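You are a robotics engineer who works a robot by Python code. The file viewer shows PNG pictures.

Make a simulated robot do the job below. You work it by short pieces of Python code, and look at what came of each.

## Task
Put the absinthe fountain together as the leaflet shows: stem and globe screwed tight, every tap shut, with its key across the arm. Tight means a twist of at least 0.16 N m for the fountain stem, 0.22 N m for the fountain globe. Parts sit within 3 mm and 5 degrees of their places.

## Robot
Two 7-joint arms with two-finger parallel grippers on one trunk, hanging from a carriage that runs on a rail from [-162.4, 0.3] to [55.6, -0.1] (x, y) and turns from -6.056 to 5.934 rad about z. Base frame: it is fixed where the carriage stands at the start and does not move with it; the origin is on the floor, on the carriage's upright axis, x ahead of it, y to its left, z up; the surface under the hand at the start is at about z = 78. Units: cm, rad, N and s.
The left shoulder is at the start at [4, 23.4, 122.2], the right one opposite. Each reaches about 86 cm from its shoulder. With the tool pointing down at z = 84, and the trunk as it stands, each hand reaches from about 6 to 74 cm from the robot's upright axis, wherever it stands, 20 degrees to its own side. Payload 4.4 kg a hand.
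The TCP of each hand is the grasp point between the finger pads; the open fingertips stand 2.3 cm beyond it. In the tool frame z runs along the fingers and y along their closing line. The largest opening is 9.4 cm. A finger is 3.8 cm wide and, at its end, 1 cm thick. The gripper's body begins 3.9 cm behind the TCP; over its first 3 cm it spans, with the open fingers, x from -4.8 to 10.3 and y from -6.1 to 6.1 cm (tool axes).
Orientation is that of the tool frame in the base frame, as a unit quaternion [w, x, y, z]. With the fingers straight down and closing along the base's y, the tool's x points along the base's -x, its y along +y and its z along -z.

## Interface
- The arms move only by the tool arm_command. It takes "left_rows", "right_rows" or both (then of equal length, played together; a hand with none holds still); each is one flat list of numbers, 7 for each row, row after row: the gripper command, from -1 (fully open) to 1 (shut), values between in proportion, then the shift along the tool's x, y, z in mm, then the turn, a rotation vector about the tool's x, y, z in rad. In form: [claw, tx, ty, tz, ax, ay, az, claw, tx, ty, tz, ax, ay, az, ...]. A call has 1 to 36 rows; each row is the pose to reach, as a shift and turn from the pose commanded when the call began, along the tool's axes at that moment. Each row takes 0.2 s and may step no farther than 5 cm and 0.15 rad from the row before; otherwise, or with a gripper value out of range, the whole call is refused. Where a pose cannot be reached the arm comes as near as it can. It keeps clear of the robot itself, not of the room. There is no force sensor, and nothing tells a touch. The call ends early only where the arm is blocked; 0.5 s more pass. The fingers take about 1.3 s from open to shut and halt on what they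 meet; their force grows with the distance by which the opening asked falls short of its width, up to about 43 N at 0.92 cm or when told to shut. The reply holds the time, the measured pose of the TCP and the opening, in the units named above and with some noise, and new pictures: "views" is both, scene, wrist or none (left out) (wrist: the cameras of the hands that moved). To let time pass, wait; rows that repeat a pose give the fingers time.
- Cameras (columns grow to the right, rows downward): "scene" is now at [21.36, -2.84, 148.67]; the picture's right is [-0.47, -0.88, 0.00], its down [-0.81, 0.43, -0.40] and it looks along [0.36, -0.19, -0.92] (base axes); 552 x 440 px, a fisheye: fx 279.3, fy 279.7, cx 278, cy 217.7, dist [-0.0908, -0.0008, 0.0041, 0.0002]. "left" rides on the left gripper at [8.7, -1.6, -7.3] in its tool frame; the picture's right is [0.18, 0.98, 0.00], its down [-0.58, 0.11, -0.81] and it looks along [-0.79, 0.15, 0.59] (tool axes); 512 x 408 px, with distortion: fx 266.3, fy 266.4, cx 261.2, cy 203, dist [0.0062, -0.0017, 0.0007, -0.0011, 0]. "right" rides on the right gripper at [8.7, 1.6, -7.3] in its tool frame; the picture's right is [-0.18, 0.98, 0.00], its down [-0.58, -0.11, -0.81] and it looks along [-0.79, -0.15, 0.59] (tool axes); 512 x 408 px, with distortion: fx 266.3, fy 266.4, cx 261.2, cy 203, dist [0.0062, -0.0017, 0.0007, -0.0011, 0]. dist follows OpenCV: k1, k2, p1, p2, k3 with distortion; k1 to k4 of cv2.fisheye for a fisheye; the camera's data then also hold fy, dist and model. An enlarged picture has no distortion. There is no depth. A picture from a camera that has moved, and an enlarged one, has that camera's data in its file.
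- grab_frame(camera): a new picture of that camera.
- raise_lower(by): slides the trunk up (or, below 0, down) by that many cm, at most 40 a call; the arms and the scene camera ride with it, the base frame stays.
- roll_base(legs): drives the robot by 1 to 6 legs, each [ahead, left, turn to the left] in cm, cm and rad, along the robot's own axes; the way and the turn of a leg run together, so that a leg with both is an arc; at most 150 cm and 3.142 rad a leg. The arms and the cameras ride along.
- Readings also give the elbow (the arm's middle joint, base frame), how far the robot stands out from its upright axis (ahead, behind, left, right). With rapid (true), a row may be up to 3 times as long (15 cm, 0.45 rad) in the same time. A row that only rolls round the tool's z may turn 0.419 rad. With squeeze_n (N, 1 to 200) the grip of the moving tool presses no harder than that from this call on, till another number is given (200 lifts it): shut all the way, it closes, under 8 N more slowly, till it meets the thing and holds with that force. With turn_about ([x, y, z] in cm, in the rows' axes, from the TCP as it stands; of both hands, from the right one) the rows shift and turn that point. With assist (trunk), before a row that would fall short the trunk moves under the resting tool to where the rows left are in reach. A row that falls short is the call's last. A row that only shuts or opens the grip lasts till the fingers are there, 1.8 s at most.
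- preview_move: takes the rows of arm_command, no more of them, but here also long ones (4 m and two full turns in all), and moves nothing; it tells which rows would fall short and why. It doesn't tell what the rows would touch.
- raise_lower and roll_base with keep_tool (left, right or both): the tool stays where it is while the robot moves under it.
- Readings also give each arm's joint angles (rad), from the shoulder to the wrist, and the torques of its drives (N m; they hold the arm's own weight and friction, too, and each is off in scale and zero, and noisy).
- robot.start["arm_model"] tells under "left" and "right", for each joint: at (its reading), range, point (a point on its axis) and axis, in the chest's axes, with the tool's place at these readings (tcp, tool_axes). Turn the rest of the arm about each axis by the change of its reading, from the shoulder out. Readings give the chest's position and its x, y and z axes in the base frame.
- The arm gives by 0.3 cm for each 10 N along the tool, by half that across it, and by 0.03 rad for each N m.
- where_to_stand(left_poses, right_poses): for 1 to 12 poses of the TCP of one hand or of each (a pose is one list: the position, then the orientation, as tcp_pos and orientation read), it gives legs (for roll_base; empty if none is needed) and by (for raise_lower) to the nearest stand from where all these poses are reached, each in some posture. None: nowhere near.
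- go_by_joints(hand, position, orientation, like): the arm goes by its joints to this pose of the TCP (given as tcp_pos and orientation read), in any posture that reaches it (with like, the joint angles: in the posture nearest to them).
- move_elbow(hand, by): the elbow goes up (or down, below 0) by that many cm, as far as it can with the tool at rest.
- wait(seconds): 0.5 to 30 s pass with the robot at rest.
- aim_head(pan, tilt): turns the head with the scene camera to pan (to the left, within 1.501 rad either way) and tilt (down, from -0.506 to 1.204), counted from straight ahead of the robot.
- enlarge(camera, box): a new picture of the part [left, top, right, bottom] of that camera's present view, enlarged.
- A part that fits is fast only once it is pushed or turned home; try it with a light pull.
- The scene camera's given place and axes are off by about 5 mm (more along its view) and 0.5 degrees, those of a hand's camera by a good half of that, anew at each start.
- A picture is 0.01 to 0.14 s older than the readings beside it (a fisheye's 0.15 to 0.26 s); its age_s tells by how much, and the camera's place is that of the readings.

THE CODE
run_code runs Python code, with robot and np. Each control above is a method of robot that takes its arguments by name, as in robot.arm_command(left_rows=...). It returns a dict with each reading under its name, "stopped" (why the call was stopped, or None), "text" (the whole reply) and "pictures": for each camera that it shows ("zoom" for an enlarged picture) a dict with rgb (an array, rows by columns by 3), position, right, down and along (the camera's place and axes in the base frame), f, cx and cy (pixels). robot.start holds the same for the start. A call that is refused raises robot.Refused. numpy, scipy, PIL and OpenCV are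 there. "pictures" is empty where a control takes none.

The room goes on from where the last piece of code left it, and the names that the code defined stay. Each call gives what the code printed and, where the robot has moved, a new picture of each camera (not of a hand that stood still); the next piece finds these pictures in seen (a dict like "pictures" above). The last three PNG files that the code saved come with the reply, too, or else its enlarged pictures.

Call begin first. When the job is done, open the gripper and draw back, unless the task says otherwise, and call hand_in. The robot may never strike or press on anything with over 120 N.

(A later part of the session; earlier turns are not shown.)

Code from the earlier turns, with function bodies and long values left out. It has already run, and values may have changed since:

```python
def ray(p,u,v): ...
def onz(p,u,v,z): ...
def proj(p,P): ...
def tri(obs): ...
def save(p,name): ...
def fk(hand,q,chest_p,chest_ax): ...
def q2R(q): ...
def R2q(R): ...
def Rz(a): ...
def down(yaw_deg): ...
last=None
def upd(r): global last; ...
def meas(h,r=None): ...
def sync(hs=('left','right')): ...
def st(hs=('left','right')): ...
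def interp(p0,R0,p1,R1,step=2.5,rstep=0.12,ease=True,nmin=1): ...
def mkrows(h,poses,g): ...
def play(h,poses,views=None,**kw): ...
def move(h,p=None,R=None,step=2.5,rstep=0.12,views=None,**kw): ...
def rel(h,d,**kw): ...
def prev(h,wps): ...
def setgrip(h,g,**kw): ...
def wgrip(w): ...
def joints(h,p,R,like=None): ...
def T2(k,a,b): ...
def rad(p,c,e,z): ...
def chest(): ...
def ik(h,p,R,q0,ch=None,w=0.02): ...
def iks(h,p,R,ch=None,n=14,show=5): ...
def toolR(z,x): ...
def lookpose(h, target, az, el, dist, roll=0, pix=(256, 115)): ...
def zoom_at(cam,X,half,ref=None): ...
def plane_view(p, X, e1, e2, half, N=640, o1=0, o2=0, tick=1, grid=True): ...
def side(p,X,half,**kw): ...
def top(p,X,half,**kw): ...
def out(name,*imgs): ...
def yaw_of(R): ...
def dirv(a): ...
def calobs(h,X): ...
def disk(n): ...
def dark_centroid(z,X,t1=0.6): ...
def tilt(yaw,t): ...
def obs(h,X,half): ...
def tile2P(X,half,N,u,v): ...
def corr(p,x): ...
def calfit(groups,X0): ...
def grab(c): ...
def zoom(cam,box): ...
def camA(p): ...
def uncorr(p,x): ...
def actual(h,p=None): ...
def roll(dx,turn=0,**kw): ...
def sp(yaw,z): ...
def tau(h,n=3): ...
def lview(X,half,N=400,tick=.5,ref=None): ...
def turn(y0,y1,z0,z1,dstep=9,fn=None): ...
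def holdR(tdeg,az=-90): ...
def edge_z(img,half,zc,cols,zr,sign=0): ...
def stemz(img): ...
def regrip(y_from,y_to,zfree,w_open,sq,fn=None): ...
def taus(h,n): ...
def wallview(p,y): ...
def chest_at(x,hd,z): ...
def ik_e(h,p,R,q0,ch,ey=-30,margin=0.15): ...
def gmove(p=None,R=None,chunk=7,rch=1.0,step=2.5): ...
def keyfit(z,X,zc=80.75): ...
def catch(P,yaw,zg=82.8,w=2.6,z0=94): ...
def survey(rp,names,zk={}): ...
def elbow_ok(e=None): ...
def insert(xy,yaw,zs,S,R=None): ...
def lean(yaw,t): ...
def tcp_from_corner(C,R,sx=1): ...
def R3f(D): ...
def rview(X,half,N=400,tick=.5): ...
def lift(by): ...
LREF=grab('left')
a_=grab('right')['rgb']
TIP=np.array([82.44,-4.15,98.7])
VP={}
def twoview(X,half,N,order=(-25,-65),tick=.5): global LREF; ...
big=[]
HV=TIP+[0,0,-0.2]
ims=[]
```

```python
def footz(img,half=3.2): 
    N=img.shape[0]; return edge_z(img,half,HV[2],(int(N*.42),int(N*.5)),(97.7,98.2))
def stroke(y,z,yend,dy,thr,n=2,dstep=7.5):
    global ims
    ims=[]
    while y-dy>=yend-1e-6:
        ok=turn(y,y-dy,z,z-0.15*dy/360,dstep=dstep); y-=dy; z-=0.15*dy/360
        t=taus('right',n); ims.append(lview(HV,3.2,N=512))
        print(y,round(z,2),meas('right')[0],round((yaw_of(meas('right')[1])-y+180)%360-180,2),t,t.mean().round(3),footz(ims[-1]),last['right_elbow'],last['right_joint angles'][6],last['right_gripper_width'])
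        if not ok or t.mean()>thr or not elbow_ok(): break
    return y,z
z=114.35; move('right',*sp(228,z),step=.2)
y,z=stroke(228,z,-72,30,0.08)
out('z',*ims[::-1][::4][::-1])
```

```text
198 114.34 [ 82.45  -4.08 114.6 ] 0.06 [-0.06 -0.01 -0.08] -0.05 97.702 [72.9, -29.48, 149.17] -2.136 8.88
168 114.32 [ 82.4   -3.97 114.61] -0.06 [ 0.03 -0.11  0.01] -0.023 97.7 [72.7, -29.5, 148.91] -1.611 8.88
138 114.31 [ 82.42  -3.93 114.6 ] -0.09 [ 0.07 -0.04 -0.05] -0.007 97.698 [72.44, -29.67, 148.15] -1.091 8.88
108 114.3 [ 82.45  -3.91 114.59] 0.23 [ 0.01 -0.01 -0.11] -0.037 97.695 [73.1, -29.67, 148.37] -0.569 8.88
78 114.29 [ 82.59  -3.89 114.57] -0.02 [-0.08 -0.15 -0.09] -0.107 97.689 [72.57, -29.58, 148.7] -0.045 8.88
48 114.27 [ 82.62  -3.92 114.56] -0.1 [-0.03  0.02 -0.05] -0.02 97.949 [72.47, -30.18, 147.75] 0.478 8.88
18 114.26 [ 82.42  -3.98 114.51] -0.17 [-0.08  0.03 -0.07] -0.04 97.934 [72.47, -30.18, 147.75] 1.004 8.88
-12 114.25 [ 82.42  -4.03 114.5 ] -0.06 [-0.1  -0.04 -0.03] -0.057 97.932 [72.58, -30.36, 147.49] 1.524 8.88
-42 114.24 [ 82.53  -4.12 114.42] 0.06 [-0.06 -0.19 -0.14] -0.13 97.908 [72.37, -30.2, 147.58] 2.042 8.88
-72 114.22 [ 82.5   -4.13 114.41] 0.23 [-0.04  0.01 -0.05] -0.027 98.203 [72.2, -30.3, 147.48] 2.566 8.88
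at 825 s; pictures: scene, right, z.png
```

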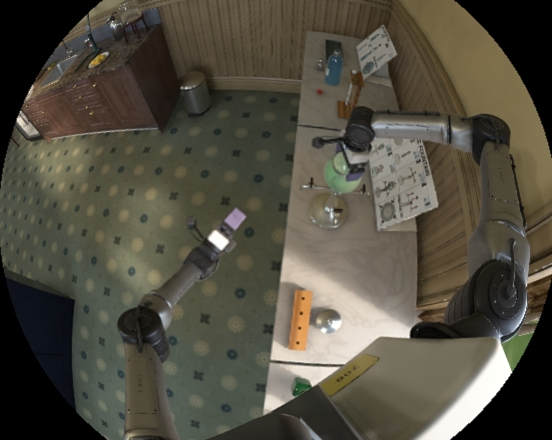

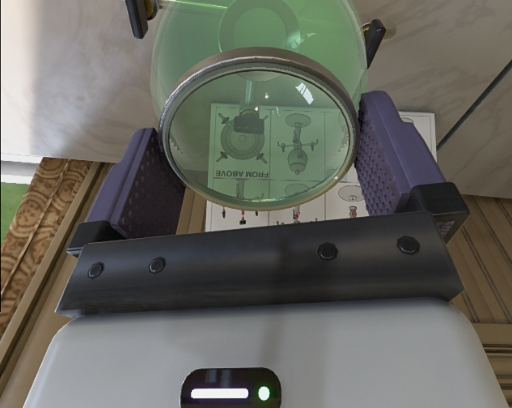

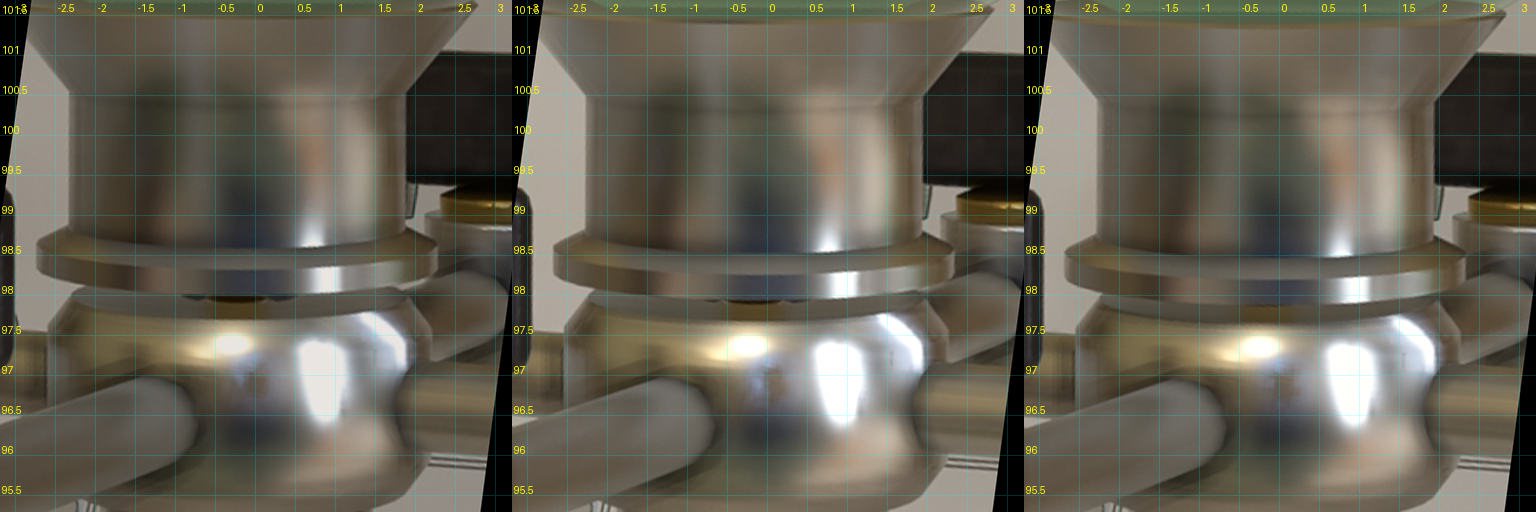

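```python
def regrip_globe(y_from,y_to,zfree,sq=25):
    move('right',*sp(y_from,zfree),step=.3); upd(robot.wait(seconds=.5))
    setgrip('right',-1); upd(robot.wait(seconds=.5))
    move('right',*sp(y_from,zfree+2),step=.7)
    turn(y_from,y_to+3,zfree+2,zfree+2,dstep=18); turn(y_to+3,y_to,zfree+2,zfree+2)
    for dz in (1.1,0.6,0):
        move('right',*sp(y_to,zfree+dz),step=.35); t=tau('right',1); print(dz,meas('right')[0],t)
        if meas('right')[0][2]-zfree-dz>0.25: print('blocked'); return False
    return True
AX=np.array([82.46,-4.02])
ok=regrip_globe(-72,228,114.5); st(['right'])
out('z',lview(TIP+[0,0,14],7,N=640,tick=1))
```

```text
1.1 [ 82.41  -4.07 115.6 ] [ 8.9   2.41 11.19  0.11 -0.07  0.12 -0.1 ]
0.6 [ 82.54  -4.13 115.06] [ 9.4   1.92 10.77  0.29 -0.25  0.18 -0.14]
0 [ 82.39  -4.09 114.48] [ 8.97  2.45 10.44 -0.24 -0.11  0.03 -0.13]
right p [ 82.39  -4.09 114.48] dp [-0.07 -0.07 -0.02] dr [-0.003  0.003  0.003] w 9.4 elbow [72.87, -29.58, 148.99] 
   q [1.37, 1.194, -1.984, 1.716, 1.389, -0.997, -2.662] tau [8.97, 2.45, 10.44, -0.24, -0.11, 0.03, -0.13]
at 838 s; pictures: scene, right, z.png
```

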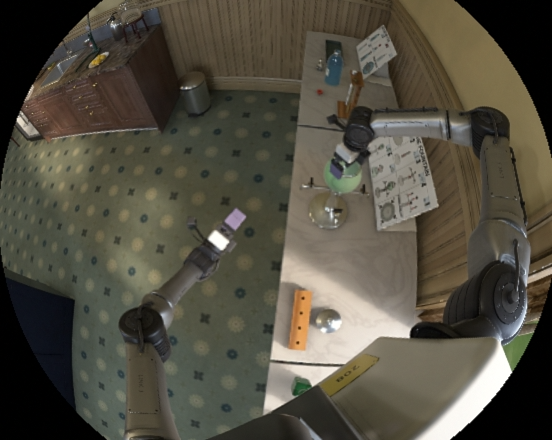

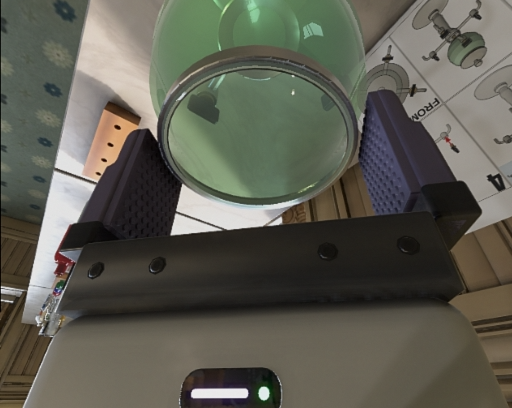

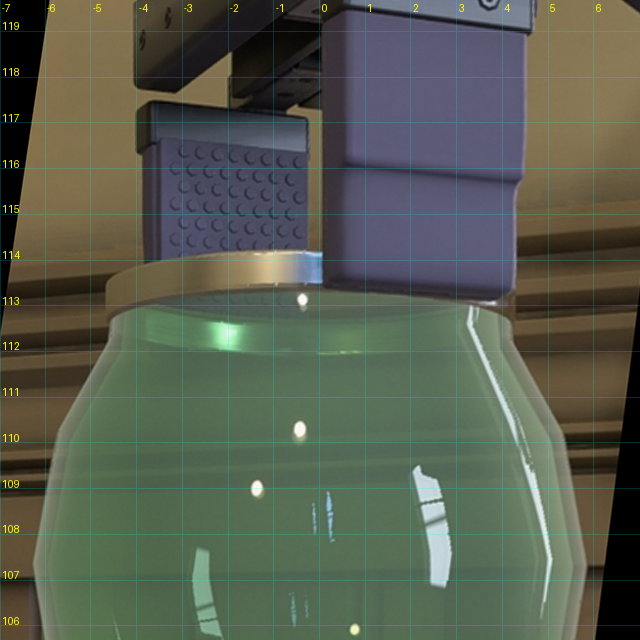

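```python
setgrip('right',1,squeeze_n=25); upd(robot.wait(seconds=.8))
z=114.2; move('right',*sp(228,z),step=.2); print(taus('right',4).mean())
y,z=stroke(228,z,-72,15,0.035,n=3)
out('z',*ims[::-1][::7][::-1])
```

```text
-0.088
213 114.19 [ 82.45  -3.97 114.49] 0.35 [ 0.13 -0.05 -0.15 -0.03] -0.025 98.212 [73.05, -29.3, 148.61] -2.402 8.76
198 114.19 [ 82.44  -3.95 114.48] -0.05 [ 0.01 -0.17  0.01 -0.03] -0.045 98.194 [72.92, -29.68, 148.6] -2.135 8.76
183 114.18 [ 82.44  -3.95 114.47] 0.21 [ 0.08 -0.09 -0.09 -0.05] -0.038 98.208 [72.79, -29.35, 148.9] -1.876 8.76
168 114.18 [ 82.39  -4.07 114.55] 0.29 [-0.08  0.02 -0.03 -0.01] -0.025 98.193 [72.7, -29.31, 148.38] -1.618 8.76
153 114.17 [ 82.4   -4.05 114.54] 0.18 [-0.01 -0.07  0.    0.01] -0.018 98.183 [72.78, -29.51, 148.3] -1.354 8.76
138 114.16 [ 82.42  -4.04 114.54] 0.31 [ 0.02 -0.04 -0.1  -0.08] -0.05 98.185 [72.79, -29.88, 148.31] -1.1 8.76
123 114.16 [ 82.44  -4.03 114.53] 0.18 [ 0.05 -0.02  0.02 -0.11] -0.015 98.185 [72.71, -30.08, 148.12] -0.836 8.76
108 114.15 [ 82.62  -3.9  114.52] 0.39 [-0.1  -0.03 -0.13  0.02] -0.06 98.177 [72.52, -29.96, 148.18] -0.578 8.76
93 114.14 [ 82.62  -3.9  114.51] -0.08 [-0.05 -0.07  0.    0.02] -0.025 98.156 [72.5, -29.77, 147.64] -0.311 8.76
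78 114.14 [ 82.64  -3.9  114.5 ] 0.23 [-0.08 -0.03  0.05 -0.01] -0.017 98.143 [72.9, -29.98, 148.02] -0.047 8.75
63 114.13 [ 82.66  -3.91 114.5 ] 0.34 [ 0.03 -0.09 -0.21 -0.13] -0.1 98.141 [72.76, -30.3, 147.75] 0.211 8.75
48 114.13 [ 82.51  -4.02 114.47] 0.16 [-0.02 -0.11 -0.01 -0.11] -0.062 98.129 [72.47, -29.98, 147.43] 0.473 8.75
33 114.12 [ 82.53  -4.04 114.46] 0.13 [ 0.02  0.03  0.02 -0.12] -0.012 98.131 [72.47, -29.93, 147.55] 0.733 8.75
18 114.11 [ 82.53  -4.06 114.46] 0.19 [-0.03  0.   -0.12  0.11] -0.01 98.119 [72.51, -30.11, 147.51] 0.995 8.75
3 114.11 [ 82.54  -4.07 114.45] 0.21 [-0.1   0.01  0.   -0.11] -0.05 98.113 [72.35, -30.25, 147.49] 1.255 8.75
-12 114.1 [ 82.58  -4.06 114.4 ] 0.18 [-0.06 -0.02 -0.06  0.  ] -0.035 98.09 [72.43, -30.18, 147.11] 1.52 8.75
-27 114.09 [ 82.6   -4.06 114.39] 0.04 [-0.07 -0.07 -0.11 -0.05] -0.075 98.097 [72.29, -30.19, 147.4] 1.778 8.75
-42 114.09 [ 82.59  -4.08 114.39] 0.16 [-0.04 -0.09 -0.03 -0.13] -0.073 98.086 [72.0, -30.48, 147.0] 2.037 8.75
-57 114.08 [ 82.57  -4.1  114.38] 0.13 [-0.1  -0.04 -0.04 -0.06] -0.06 98.078 [72.1, -30.29, 147.1] 2.297 8.75
-72 114.08 [ 82.55  -4.1  114.38] 0.14 [-0.03  0.03 -0.07  0.1 ] 0.008 98.072 [72.45, -30.33, 147.28] 2.559 8.75
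at 887 s; pictures: scene, right, z.png
```

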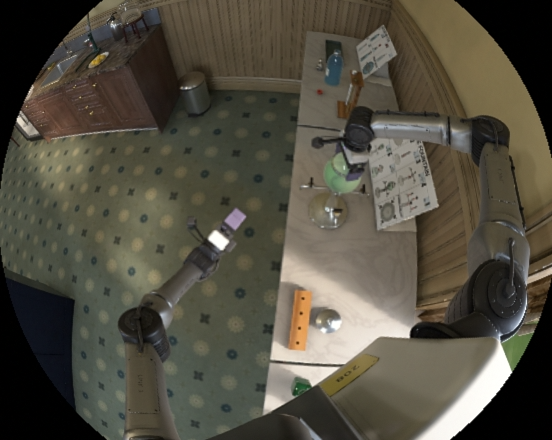

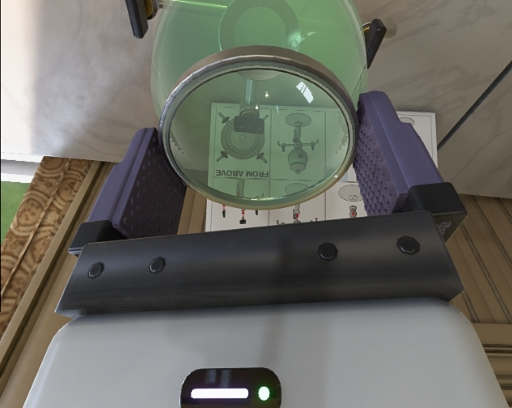

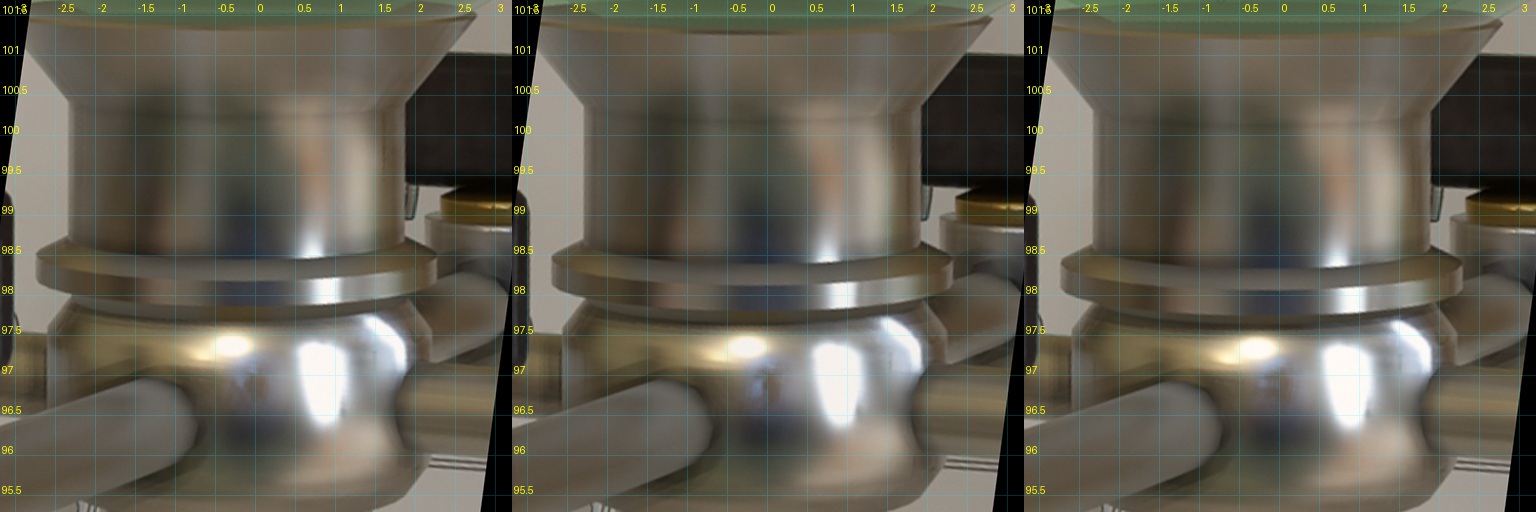

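```python
AX=np.array([82.49,-4.02])
if regrip_globe(-72,228,114.3):
    setgrip('right',1,squeeze_n=25); upd(robot.wait(seconds=.8))
    z=113.95; move('right',*sp(228,z),step=.2); print(taus('right',4).mean())
    y,z=stroke(228,z,-72,10,0.045,n=3,dstep=5)
    out('z',*ims[::-1][::7][:3][::-1])
```

```text
1.1 [ 82.61  -4.05 115.3 ] [ 9.27  2.27 10.81 -0.25 -0.24  0.08 -0.09]
0.6 [ 82.48  -4.09 114.78] [ 8.83  1.52 10.58 -0.01 -0.22  0.14 -0.16]
0 [ 82.48  -4.11 114.21] [ 9.03  1.62 10.34 -0.55 -0.13  0.17 -0.12]
-0.11200000000000002
218 113.95 [ 82.39  -4.   114.1 ] 0.17 [-0.02 -0.11  0.01 -0.02] -0.035 98.103 [72.44, -29.59, 148.64] -2.487 8.85
208 113.94 [ 82.38  -3.99 114.1 ] -0.23 [-0.14  0.    0.08 -0.07] -0.032 98.096 [72.53, -29.49, 148.39] -2.309 8.85
198 113.94 [ 82.38  -4.   114.1 ] 0.3 [-0.06  0.04 -0.06 -0.06] -0.035 98.105 [72.59, -29.81, 148.06] -2.143 8.85
188 113.93 [ 82.38  -3.98 114.09] 0.15 [ 0.07 -0.03  0.01 -0.04] 0.003 98.111 [72.92, -29.48, 148.94] -1.96 8.85
178 113.93 [ 82.38  -3.97 114.09] -0.06 [ 0.06 -0.06 -0.06 -0.08] -0.035 98.1 [72.77, -29.28, 148.58] -1.784 8.85
168 113.93 [ 82.38  -3.96 114.09] 0.18 [0.03 0.01 0.05 0.06] 0.038 98.091 [72.68, -29.34, 148.35] -1.616 8.85
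158 113.92 [ 82.39  -3.95 114.08] 0.1 [-0.09 -0.07 -0.12  0.04] -0.06 98.092 [72.95, -29.66, 148.26] -1.44 8.85
148 113.92 [ 82.49  -3.94 114.05] 0.2 [ 0.02 -0.05 -0.05  0.01] -0.018 98.083 [72.76, -29.55, 148.18] -1.271 8.85
138 113.91 [ 82.5   -3.92 114.04] 0.16 [ 0.01 -0.09 -0.02 -0.07] -0.042 98.083 [72.71, -29.84, 147.62] -1.094 8.85
128 113.91 [ 82.51  -3.92 114.04] 0.3 [ 0.02 -0.04 -0.03 -0.05] -0.025 98.075 [72.87, -29.56, 147.79] -0.925 8.85
118 113.9 [ 82.53  -3.91 114.04] 0.15 [ 0.05 -0.07  0.   -0.07] -0.023 98.074 [72.74, -29.7, 147.45] -0.749 8.85
108 113.9 [ 82.54  -3.91 114.04] 0.14 [-0.01 -0.05 -0.05  0.  ] -0.028 98.079 [72.49, -29.86, 147.77] -0.578 8.85
98 113.9 [ 82.53  -3.92 114.03] -0.13 [-0.12 -0.06 -0.06  0.01] -0.057 98.057 [72.55, -30.02, 147.71] -0.4 8.85
88 113.89 [ 82.55  -3.89 114.12] 0.38 [-0.13 -0.02 -0.02 -0.05] -0.055 98.066 [72.13, -30.04, 147.31] -0.232 8.85
78 113.89 [ 82.54  -3.9  114.12] 0.07 [-0.03  0.03  0.05 -0.01] 0.01 98.056 [72.16, -29.92, 147.48] -0.054 8.85
68 113.88 [ 82.54  -3.91 114.11] -0.02 [-0.01  0.08 -0.16 -0.01] -0.025 98.044 [72.64, -30.08, 147.56] 0.127 8.85
58 113.88 [ 82.55  -3.91 114.11] -0.1 [-0.06  0.02 -0.04 -0.08] -0.04 98.046 [72.45, -29.76, 147.39] 0.302 8.85
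48 113.88 [ 82.57  -3.92 114.11] 0.16 [-0.06 -0.05 -0.09 -0.04] -0.06 98.038 [72.44, -30.24, 147.45] 0.473 8.85
38 113.87 [ 82.57  -3.93 114.1 ] 0.28 [-0.06 -0.08  0.03 -0.01] -0.03 98.03 [72.31, -30.01, 146.99] 0.644 8.85
28 113.87 [ 82.58  -3.94 114.1 ] 0.02 [-0.07 -0.04 -0.17 -0.05] -0.082 98.028 [72.11, -30.29, 146.94] 0.82 8.85
18 113.86 [ 82.64  -4.07 114.11] 0.06 [-0.08 -0.15 -0.06 -0.06] -0.088 98.028 [72.26, -29.99, 147.44] 0.995 8.85
8 113.86 [ 82.64  -4.08 114.11] 0.26 [ 0.04 -0.01 -0.04 -0.03] -0.01 98.025 [72.25, -30.15, 146.93] 1.166 8.85
-2 113.85 [ 82.64  -4.1  114.11] 0.05 [-0.12  0.   -0.13 -0.04] -0.072 98.018 [72.4, -30.42, 146.96] 1.342 8.85
-12 113.85 [ 82.64  -4.1  114.1 ] 0.18 [ 0.04 -0.02  0.1  -0.04] 0.02 98.015 [72.24, -30.63, 146.63] 1.515 8.85
-22 113.85 [ 82.63  -4.1  114.1 ] 0.1 [-0.1  -0.08 -0.08 -0.13] -0.098 97.997 [72.04, -29.9, 146.65] 1.691 8.85
-32 113.84 [ 82.63  -4.1  114.1 ] -0.05 [-0.02 -0.07 -0.05  0.1 ] -0.01 97.996 [72.14, -30.41, 146.84] 1.866 8.85
-42 113.84 [ 82.62  -4.11 114.09] 0.06 [-0.08  0.01 -0.12  0.04] -0.038 97.993 [72.04, -30.1, 146.78] 2.039 8.85
-52 113.83 [ 82.64  -4.11 114.09] 0.15 [ 0.   -0.09 -0.06 -0.08] -0.057 97.999 [71.94, -30.28, 146.44] 2.208 8.85
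-62 113.83 [ 82.64  -4.12 114.09] 0.15 [-0.07 -0.07 -0.1  -0.01] -0.062 97.998 [72.08, -30.32, 146.54] 2.379 8.85
-72 113.83 [ 82.43  -4.15 114.03] -0.02 [-0.07 -0.12  0.05 -0.12] -0.065 97.993 [72.14, -30.42, 146.83] 2.56 8.85
at 973 s; pictures: scene, right, z.png
```

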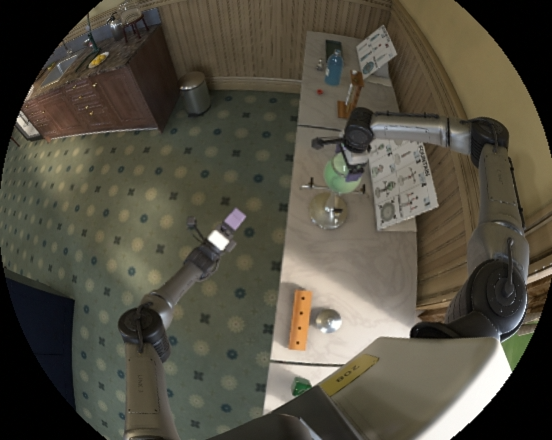

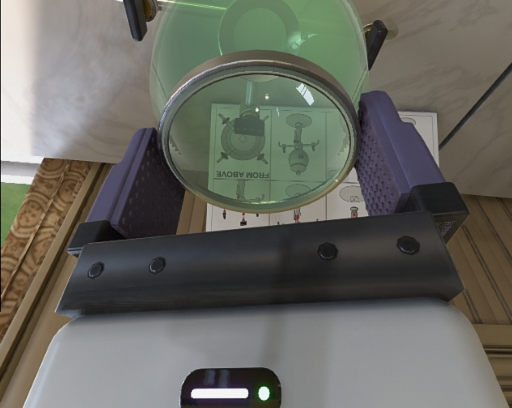

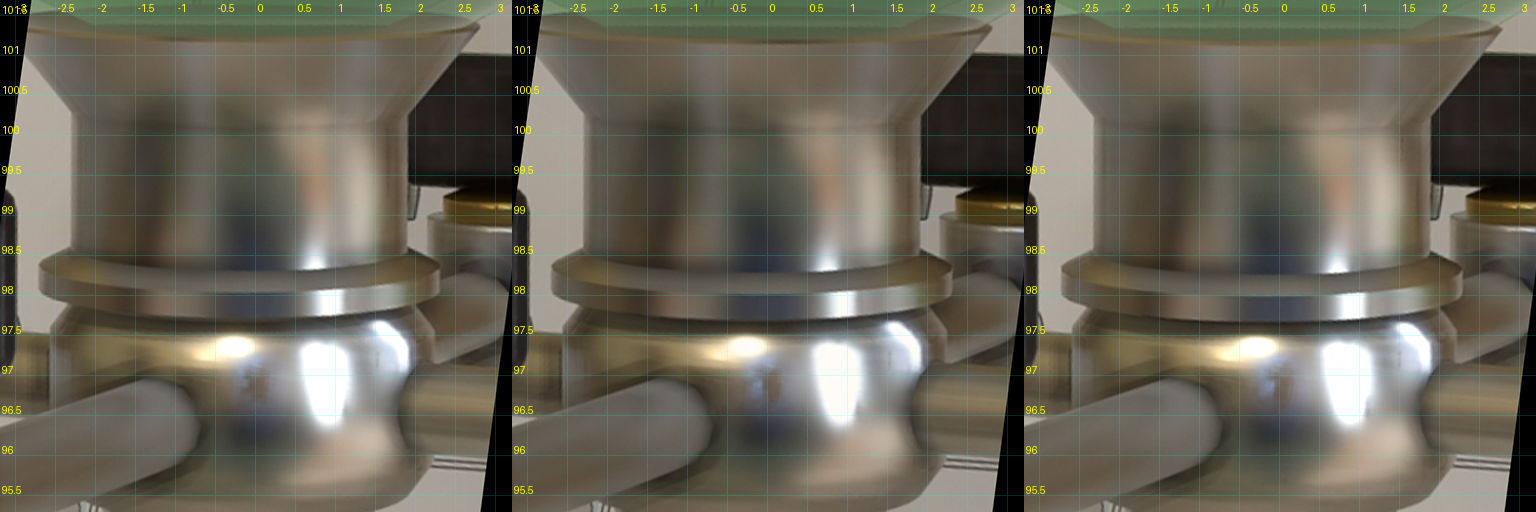

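```python
AX=np.array([82.50,-4.02])
if regrip_globe(-72,228,114.2):
    setgrip('right',1,squeeze_n=25); upd(robot.wait(seconds=.8))
    z=113.8; move('right',*sp(228,z),step=.2); print(taus('right',4).mean())
    y,z=stroke(228,z,-72,10,0.05,n=3,dstep=5)
    out('z',*ims[::-1][::7][:3][::-1])
```

```text
1.1 [ 82.54  -4.12 115.23] [ 9.13  2.88 10.38 -0.17 -0.12  0.14 -0.09]
0.6 [ 82.38  -3.96 114.83] [10.03  1.82 10.21 -0.05 -0.05  0.12 -0.01]
0 [ 82.53  -4.14 114.07] [ 9.6   1.89 10.52 -0.29 -0.19  0.1  -0.02]
-0.14200000000000002
218 113.8 [ 82.54  -4.11 114.06] 0.17 [ 0.02 -0.06  0.08 -0.06] -0.005 97.996 [72.46, -29.84, 147.82] -2.492 8.88
208 113.79 [ 82.53  -4.11 114.06] 0.13 [ 0.09 -0.05 -0.1  -0.07] -0.032 97.99 [72.61, -29.41, 148.18] -2.313 8.88
198 113.79 [ 82.49  -3.98 114.14] 0.06 [-0.03  0.04 -0.07 -0.09] -0.038 97.989 [72.67, -29.52, 148.05] -2.14 8.88
188 113.78 [ 82.48  -3.95 114.13] 0.15 [-0.03  0.03 -0.06 -0.03] -0.022 97.976 [72.9, -29.76, 148.04] -1.965 8.88
178 113.78 [ 82.49  -3.95 114.13] 0.17 [ 0.09  0.01 -0.06 -0.08] -0.01 97.983 [72.48, -29.5, 147.93] -1.794 8.88
168 113.78 [ 82.49  -3.94 114.12] 0.07 [-0.02 -0.02 -0.08 -0.03] -0.038 97.98 [72.54, -29.83, 147.31] -1.62 8.88
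158 113.77 [ 82.5   -3.93 114.12] 0.32 [-0.04  0.02  0.02 -0.01] -0.002 97.981 [72.05, -29.62, 147.64] -1.45 8.88
148 113.77 [ 82.42  -3.97 114.21] 0.31 [-0.05  0.01 -0.07 -0.07] -0.045 97.98 [72.68, -29.79, 147.67] -1.278 8.88
138 113.76 [ 82.42  -3.97 114.2 ] 0.16 [ 0.   -0.01  0.01 -0.09] -0.022 97.981 [72.39, -29.88, 147.78] -1.105 8.88
128 113.76 [ 82.44  -3.96 114.2 ] 0.2 [-0.07 -0.06 -0.07 -0.08] -0.07 97.97 [72.49, -29.93, 147.35] -0.93 8.88
118 113.75 [ 82.44  -3.95 114.2 ] -0.01 [-0.01 -0.04 -0.12 -0.08] -0.062 97.963 [72.5, -30.09, 147.65] -0.752 8.88
108 113.75 [ 82.46  -3.95 114.19] 0.14 [-0.08 -0.07  0.05 -0.1 ] -0.05 97.962 [72.43, -30.05, 147.94] -0.579 8.88
98 113.75 [ 82.45  -3.95 114.19] 0.03 [-0.06 -0.03 -0.01  0.01] -0.022 97.944 [72.27, -30.1, 147.47] -0.405 8.88
88 113.74 [ 82.45  -3.95 114.19] 0.05 [-0.04  0.05 -0.06 -0.1 ] -0.038 97.939 [72.19, -30.05, 146.96] -0.23 8.88
78 113.74 [ 82.46  -3.95 114.18] 0.07 [-0.03  0.03 -0.02  0.04] 0.005 97.934 [72.25, -30.0, 146.85] -0.058 8.88
68 113.73 [ 82.47  -3.96 114.18] 0.14 [ 0.02 -0.1  -0.08 -0.02] -0.045 97.929 [72.46, -30.27, 146.64] 0.115 8.88
58 113.73 [ 82.51  -3.86 114.12] 0.05 [-0.07 -0.01  0.04 -0.07] -0.028 97.913 [72.23, -30.34, 146.89] 0.293 8.88
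48 113.73 [ 82.53  -3.88 114.12] 0.41 [0.02 0.02 0.03 0.06] 0.032 97.923 [72.45, -30.27, 147.15] 0.461 8.88
38 113.72 [ 82.53  -3.87 114.12] 0.54 [0.31 0.16 0.06 0.19] 0.18 97.911 [72.26, -30.27, 146.6] 0.635 8.88
at 1034 s; pictures: scene, right, z.png
```

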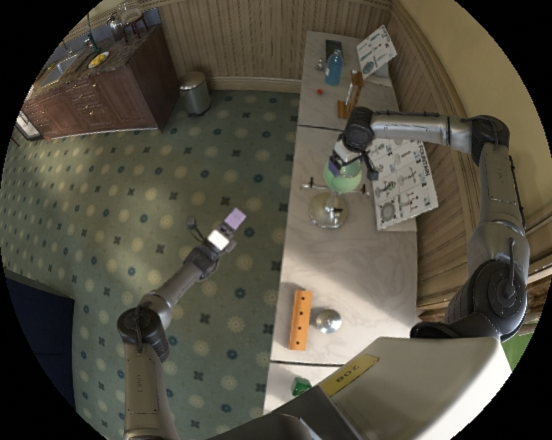

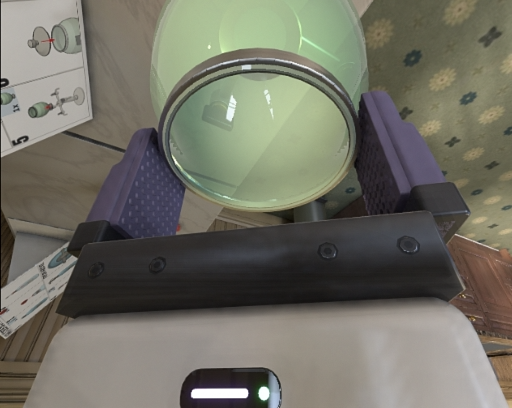

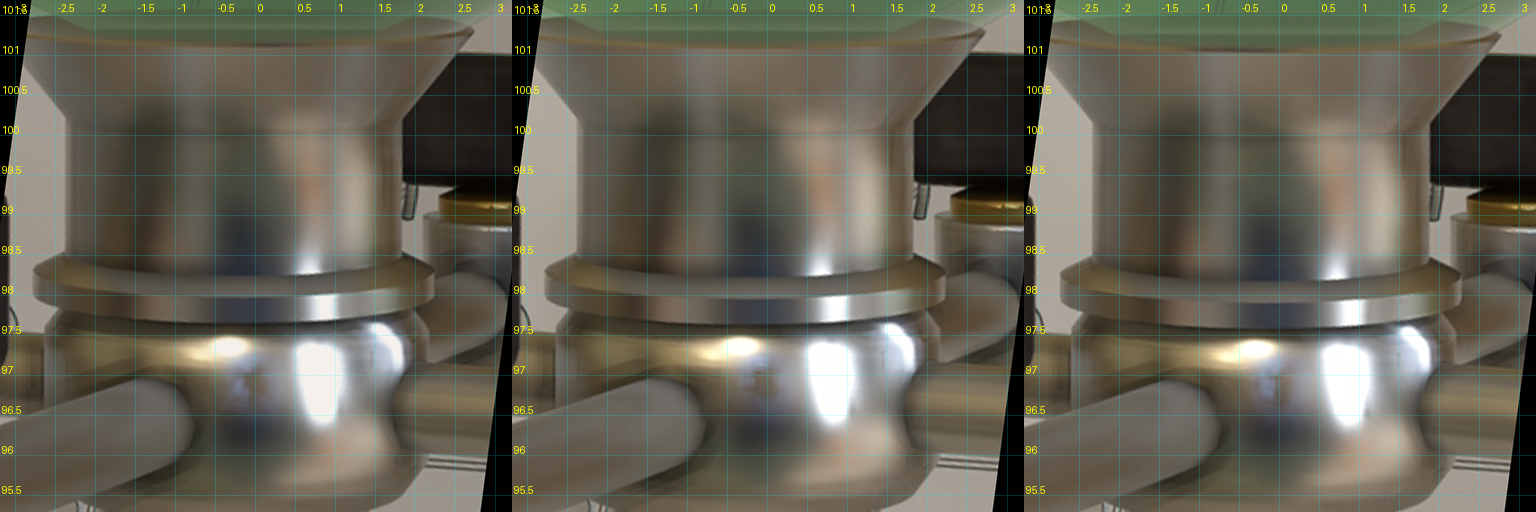

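```python
t=taus('right',6); print(t,t.mean())
for k in range(10):
    turn(y,y-1.5,z,z); y-=1.5
    t=taus('right',5); print(y,t,t.mean().round(3),round((yaw_of(meas('right')[1])-y+180)%360-180,2),last['right_gripper_width'])
    if t.mean()>0.32: break
out('z',lview(TIP+[0,0,3],13,N=800,tick=1))
```

```text
[ 0.19  0.19  0.07  0.1  -0.08  0.11  0.08] 0.09428571428571429
36.5 [0.24 0.18 0.12 0.12 0.13 0.18] 0.162 0.22 8.88
35.0 [0.29 0.19 0.22 0.24 0.18 0.07] 0.198 0.64 8.88
33.5 [0.26 0.29 0.17 0.17 0.13 0.17] 0.198 0.47 8.88
32.0 [0.13 0.18 0.17 0.32 0.16 0.17] 0.188 0.27 8.88
30.5 [0.35 0.22 0.28 0.3  0.3  0.2 ] 0.275 0.71 8.88
29.0 [0.3  0.37 0.27 0.2  0.16 0.16] 0.243 0.55 8.88
27.5 [0.25 0.3  0.17 0.16 0.19 0.26] 0.222 0.52 8.88
26.0 [0.35 0.35 0.31 0.31 0.24 0.33] 0.315 0.35 8.88
24.5 [0.44 0.41 0.31 0.25 0.2  0.3 ] 0.318 0.57 8.88
23.0 [0.48 0.45 0.21 0.25 0.42 0.22] 0.338 0.65 8.88
at 1067 s; pictures: scene, right, z.png
```

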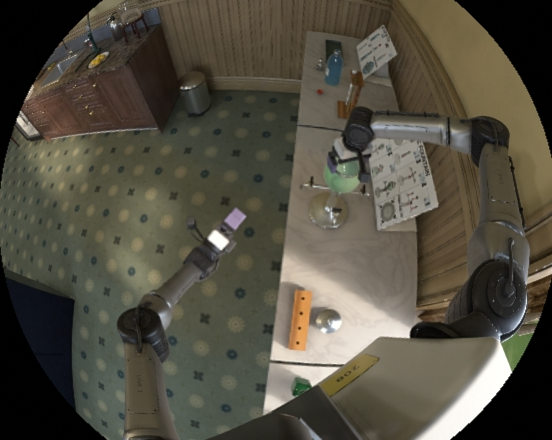

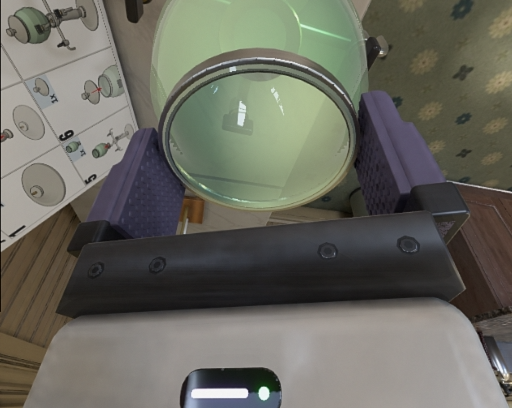

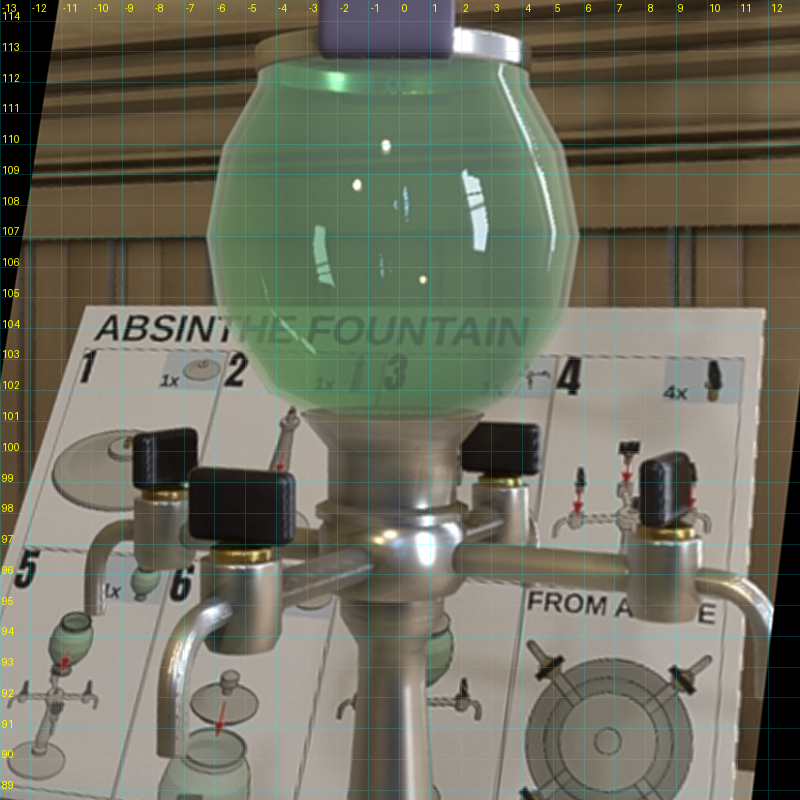

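```python
for k in range(3):
    turn(y,y-1.5,z,z); y-=1.5
    t=taus('right',4); print(y,t,t.mean().round(3),round((yaw_of(meas('right')[1])-y+180)%360-180,2),last['right_gripper_width'])
    if t.mean()>0.40: break
move('right',*sp(y,114.05),step=.2); upd(robot.wait(seconds=.5))
setgrip('right',-1); t=taus('right',8); print('free',t.mean(),round((yaw_of(meas('right')[1])-y+180)%360-180,2))
rel('right',[0,0,2.5],step=.7); rel('right',[0,0,6],step=1.5)
out('z',lview(TIP+[0,0,3],13,N=800,tick=1))
GT=np.array([82.5,-4.0,112.5]); OG=[]
for yaw in (0,90,180):
    if not gmove([GT[0],GT[1],122.5],down(yaw)): break
    OG.append(obs('right',GT,6.5))
out('z2',*[top(o['z'],GT,5.5,N=550,tick=1) for o in OG])
```

```text
21.5 [0.45 0.42 0.38 0.39 0.22] 0.372 0.76 8.88
20.0 [0.41 0.44 0.5  0.25 0.34] 0.388 0.85 8.88
18.5 [0.55 0.38 0.44 0.41 0.39] 0.434 0.95 8.88
free -0.04111111111111111 0.14
at 1095 s; pictures: scene, right, z.png, z2.png
```

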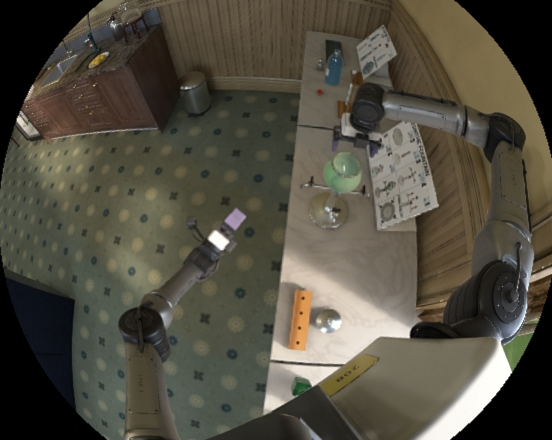

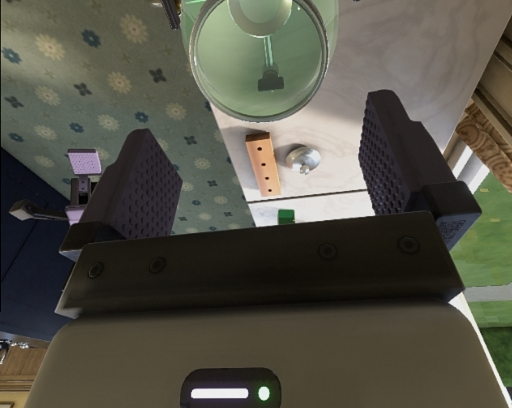

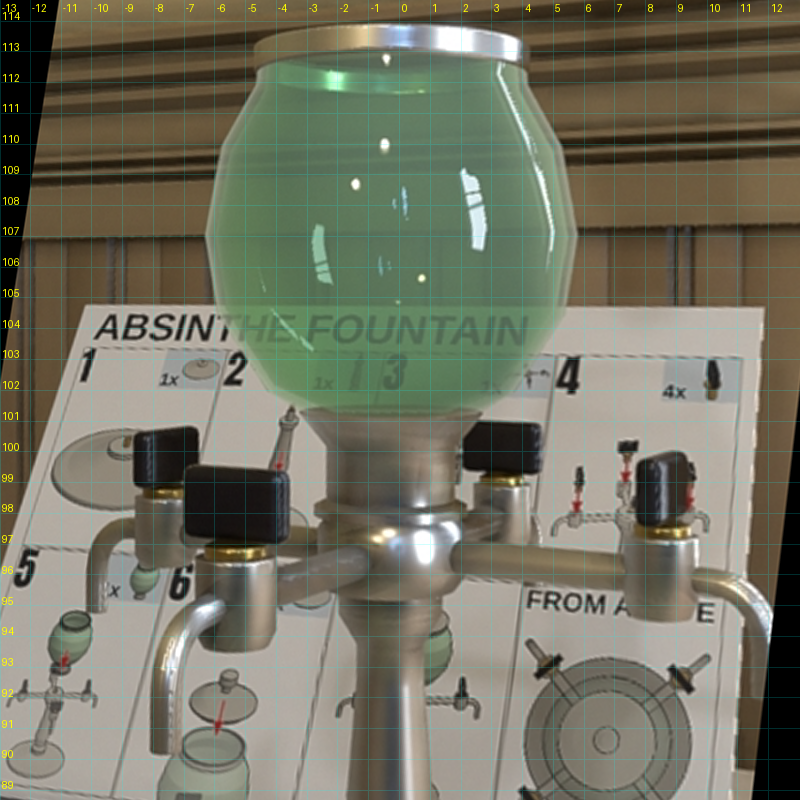

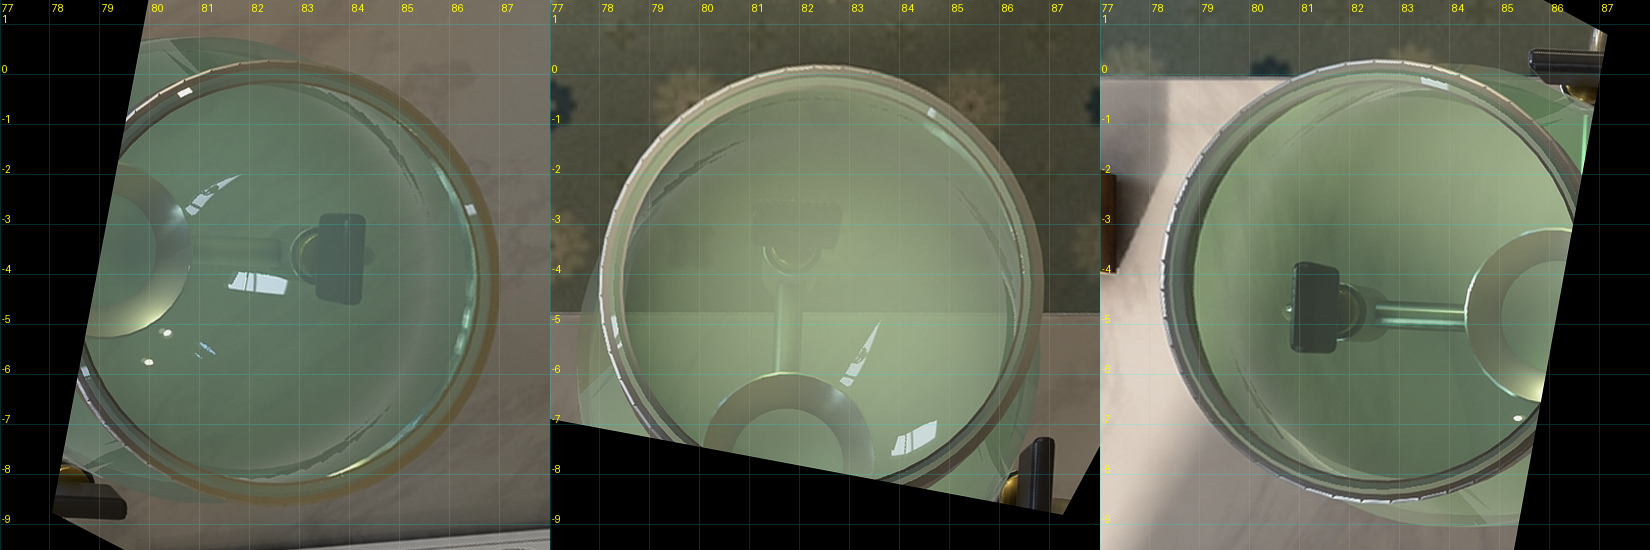

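```python
GT=np.array([82.53,-4.15,112.85])
gmove([82,-2,123],down(90)); move('left',[58,32,106],None)
roll(-40); lift(-8); st(['right'])
LID=np.array([39.4,-7.2,82.5]); OL=[]
for yaw in (90,180,0):
    p=LID-2*dirv(yaw); p[2]=97
    if not gmove(p,down(yaw),chunk=7): break
    OL.append(obs('right',LID-[0,0,2],6)); print(last['right_elbow'])
LP,LR=lookpose('left',LID-[0,0,2],-50,-12,48,-70); print(LP,ik('left',LP,LR,last['left_joint angles'])[:3])
move('left',LP,LR); upd(robot.wait(seconds=.5)); LREF=grab('left')
out('z',*[top(o['z'],LID,2.5,N=400,tick=.5) for o in OL]); out('z2',lview(LID-[0,0,2],6,N=720,tick=1))
```

```text
[-20.34, 0.12, 0.726]
right p [ 41.84  -2.17 115.09] dp [ 0.002  0.051 -0.061] dr [ 0.     0.001 -0.001] w 9.4 elbow [32.1, -31.48, 141.76] 
   q [1.372, 1.258, -1.728, 1.847, 1.41, -1.258, -0.227] tau [8.76, 1.77, 11.04, -0.86, -0.18, 0.14, -0.11]
[31.25, -30.94, 135.98]
[32.21, -28.27, 136.62]
[30.7, -31.05, 134.6]
[13.911 18.521 87.978] (array([ 0.533,  0.162, -1.809,  1.02 , -1.902, -0.726,  0.743]), np.float64(4.045311416328715e-05), np.float64(0.5633256445051102))
at 1127 s; pictures: scene, right, left, z.png, z2.png
```

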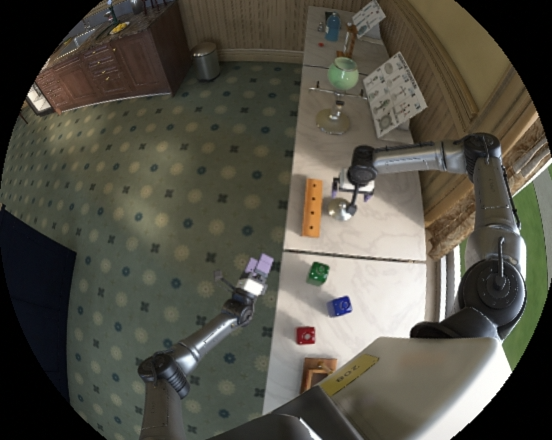

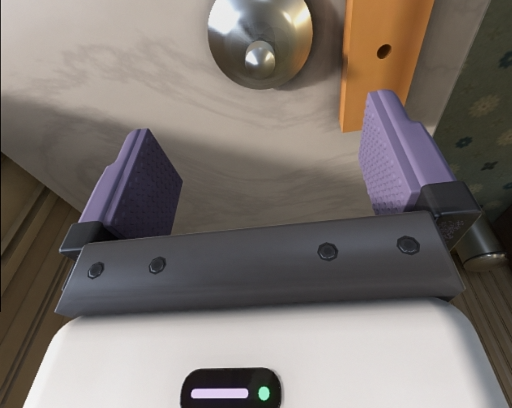

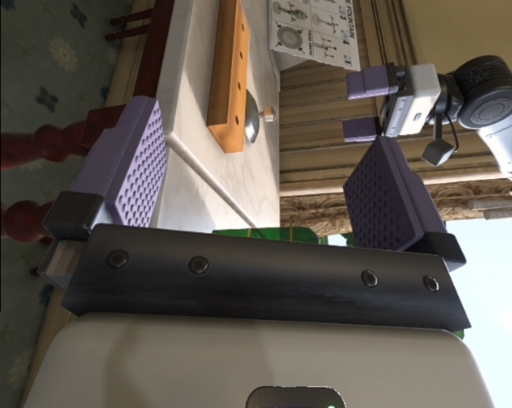

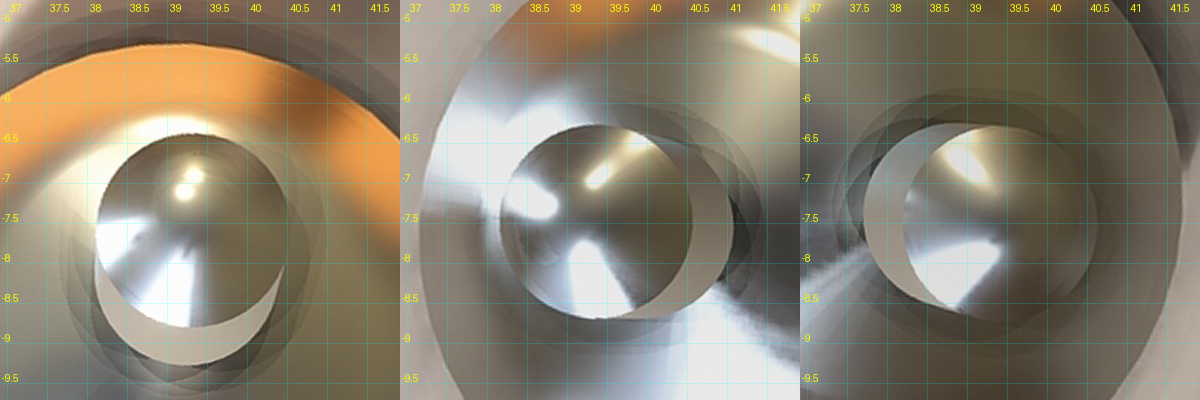

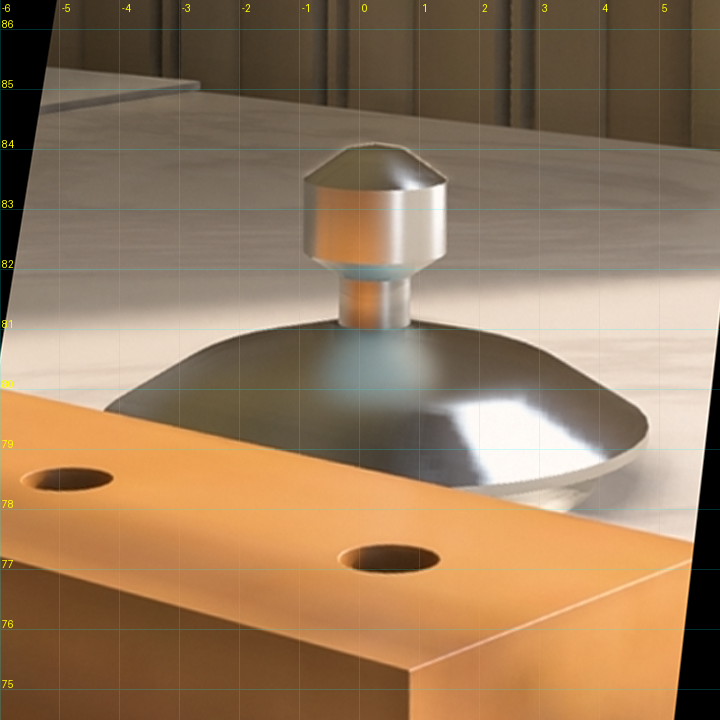

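```python
setgrip('right',wgrip(4.6))
gmove([39.35,-7.5,90],down(0)); move('right',[39.35,-7.5,83.8],down(0),step=1.2); st(['right'])
setgrip('right',1,squeeze_n=22); upd(robot.wait(seconds=.6)); st(['right'])
rel('right',[0,0,4],step=1); a_=lview(np.array([39.35,-7.5,84.5]),6,N=600,tick=1)
move('left',[16,32,100],None)
gmove([42,-2,110],None); lift(10); gmove([42,-2,123.5],None); st(['right'])
roll(40); st(['right'])
out('z',a_)
```

```text
right p [39.28 -7.38 83.91] dp [-0.07  0.12  0.11] dr [0.    0.002 0.002] w 4.67 elbow [29.41, -24.24, 126.09] 
   q [0.756, 0.911, -1.728, 1.196, 1.293, -0.658, 1.189] tau [8.07, 6.11, 6.66, -0.01, -0.04, 0.17, -0.23]
right p [39.3  -7.39 83.91] dp [-0.05  0.11  0.11] dr [0.    0.002 0.002] w 2.23 elbow [29.41, -24.24, 126.09] 
   q [0.756, 0.911, -1.728, 1.196, 1.292, -0.658, 1.189] tau [8.68, 5.95, 6.74, -0.57, -0.01, 0.1, -0.13]
right p [ 41.85  -1.79 123.52] dp [-0.15  0.21  0.02] dr [ 0.     0.002 -0.   ] w 2.23 elbow [31.69, -31.22, 150.21] 
   q [1.246, 1.243, -1.606, 1.822, 1.377, -1.269, 1.337] tau [9.26, 2.75, 12.74, -0.45, -0.08, 0.03, -0.09]
[19.34, -0.06, 0.73]
right p [ 81.72  -1.72 123.58] dp [ 0.025  0.045 -0.035] dr [ 0.     0.003 -0.002] w 2.23 elbow [71.68, -31.33, 150.12] 
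   q [1.248, 1.243, -1.606, 1.824, 1.379, -1.269, 1.337] tau [8.9, 3.42, 11.84, 0.29, -0.08, 0.02, -0.08]
at 1151 s; pictures: scene, right, left, z.png
```

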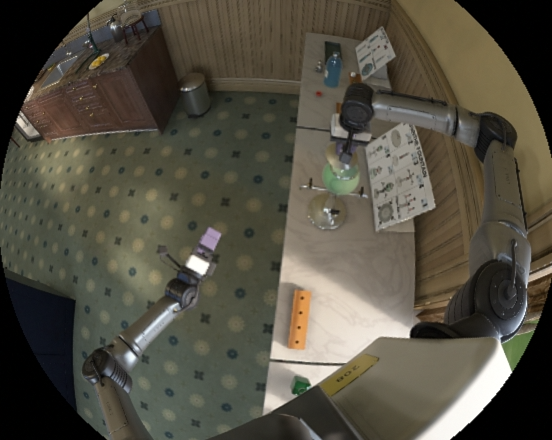

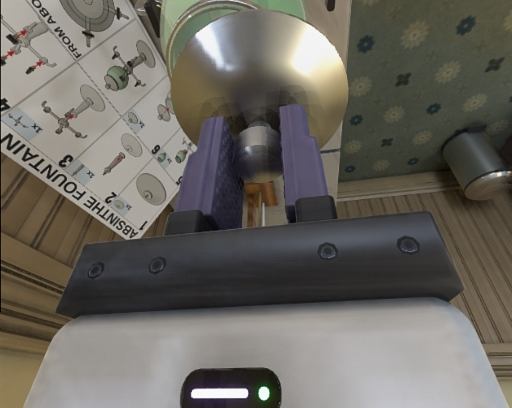

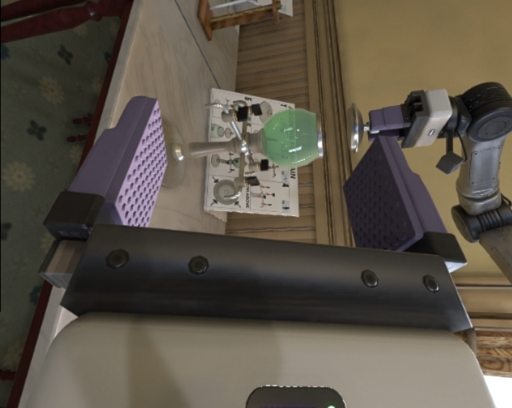

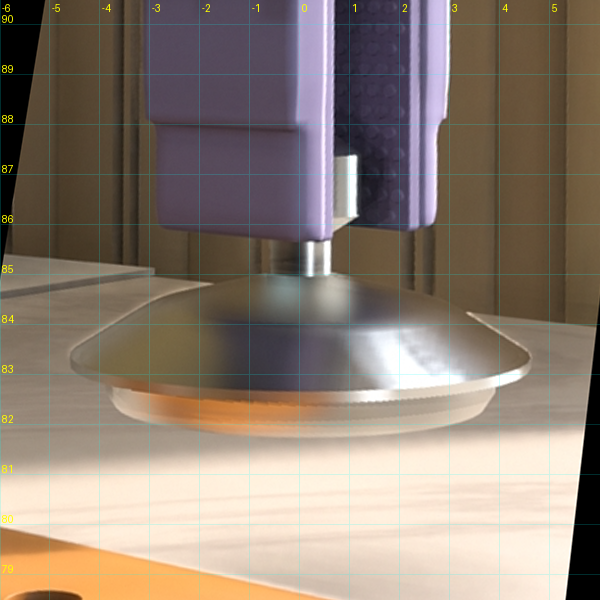

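```python
gmove([GT[0],GT[1],121],down(0),step=1); move('right',[GT[0],GT[1],119.2],down(0),step=.6); st(['right'])
for az,d in ((-68,44),(-20,43)):
    VP[az]=lookpose('left',GT+[0,0,0],az,-2,d,-70); print(VP[az][0],ik('left',*VP[az],last['left_joint angles'])[:3])
big=[]; out('z',*twoview(GT+[0,0,1],5.5,770,order=(-20,-68),tick=1))
```

```text
right p [ 82.61  -4.12 119.29] dp [0.08 0.03 0.09] dr [0.    0.002 0.002] w 2.23 elbow [71.27, -31.72, 149.05] 
   q [1.164, 1.25, -1.627, 1.759, 1.347, -1.166, 1.285] tau [8.58, 4.17, 11.91, -0.21, -0.05, 0.07, -0.1]
[ 67.453  25.178 113.809] (array([ 1.008,  0.085, -2.006,  0.988, -2.109, -0.757,  1.457]), np.float64(6.056340068472813e-05), np.float64(0.4866868622258429))
[ 51.586   3.928 113.774] (array([ 0.139,  0.02 , -1.509,  1.518, -1.544, -1.042, -0.194]), np.float64(4.346481243368445e-05), np.float64(0.42119056266608473))
at 1163 s; pictures: scene, right, left, z.png
```

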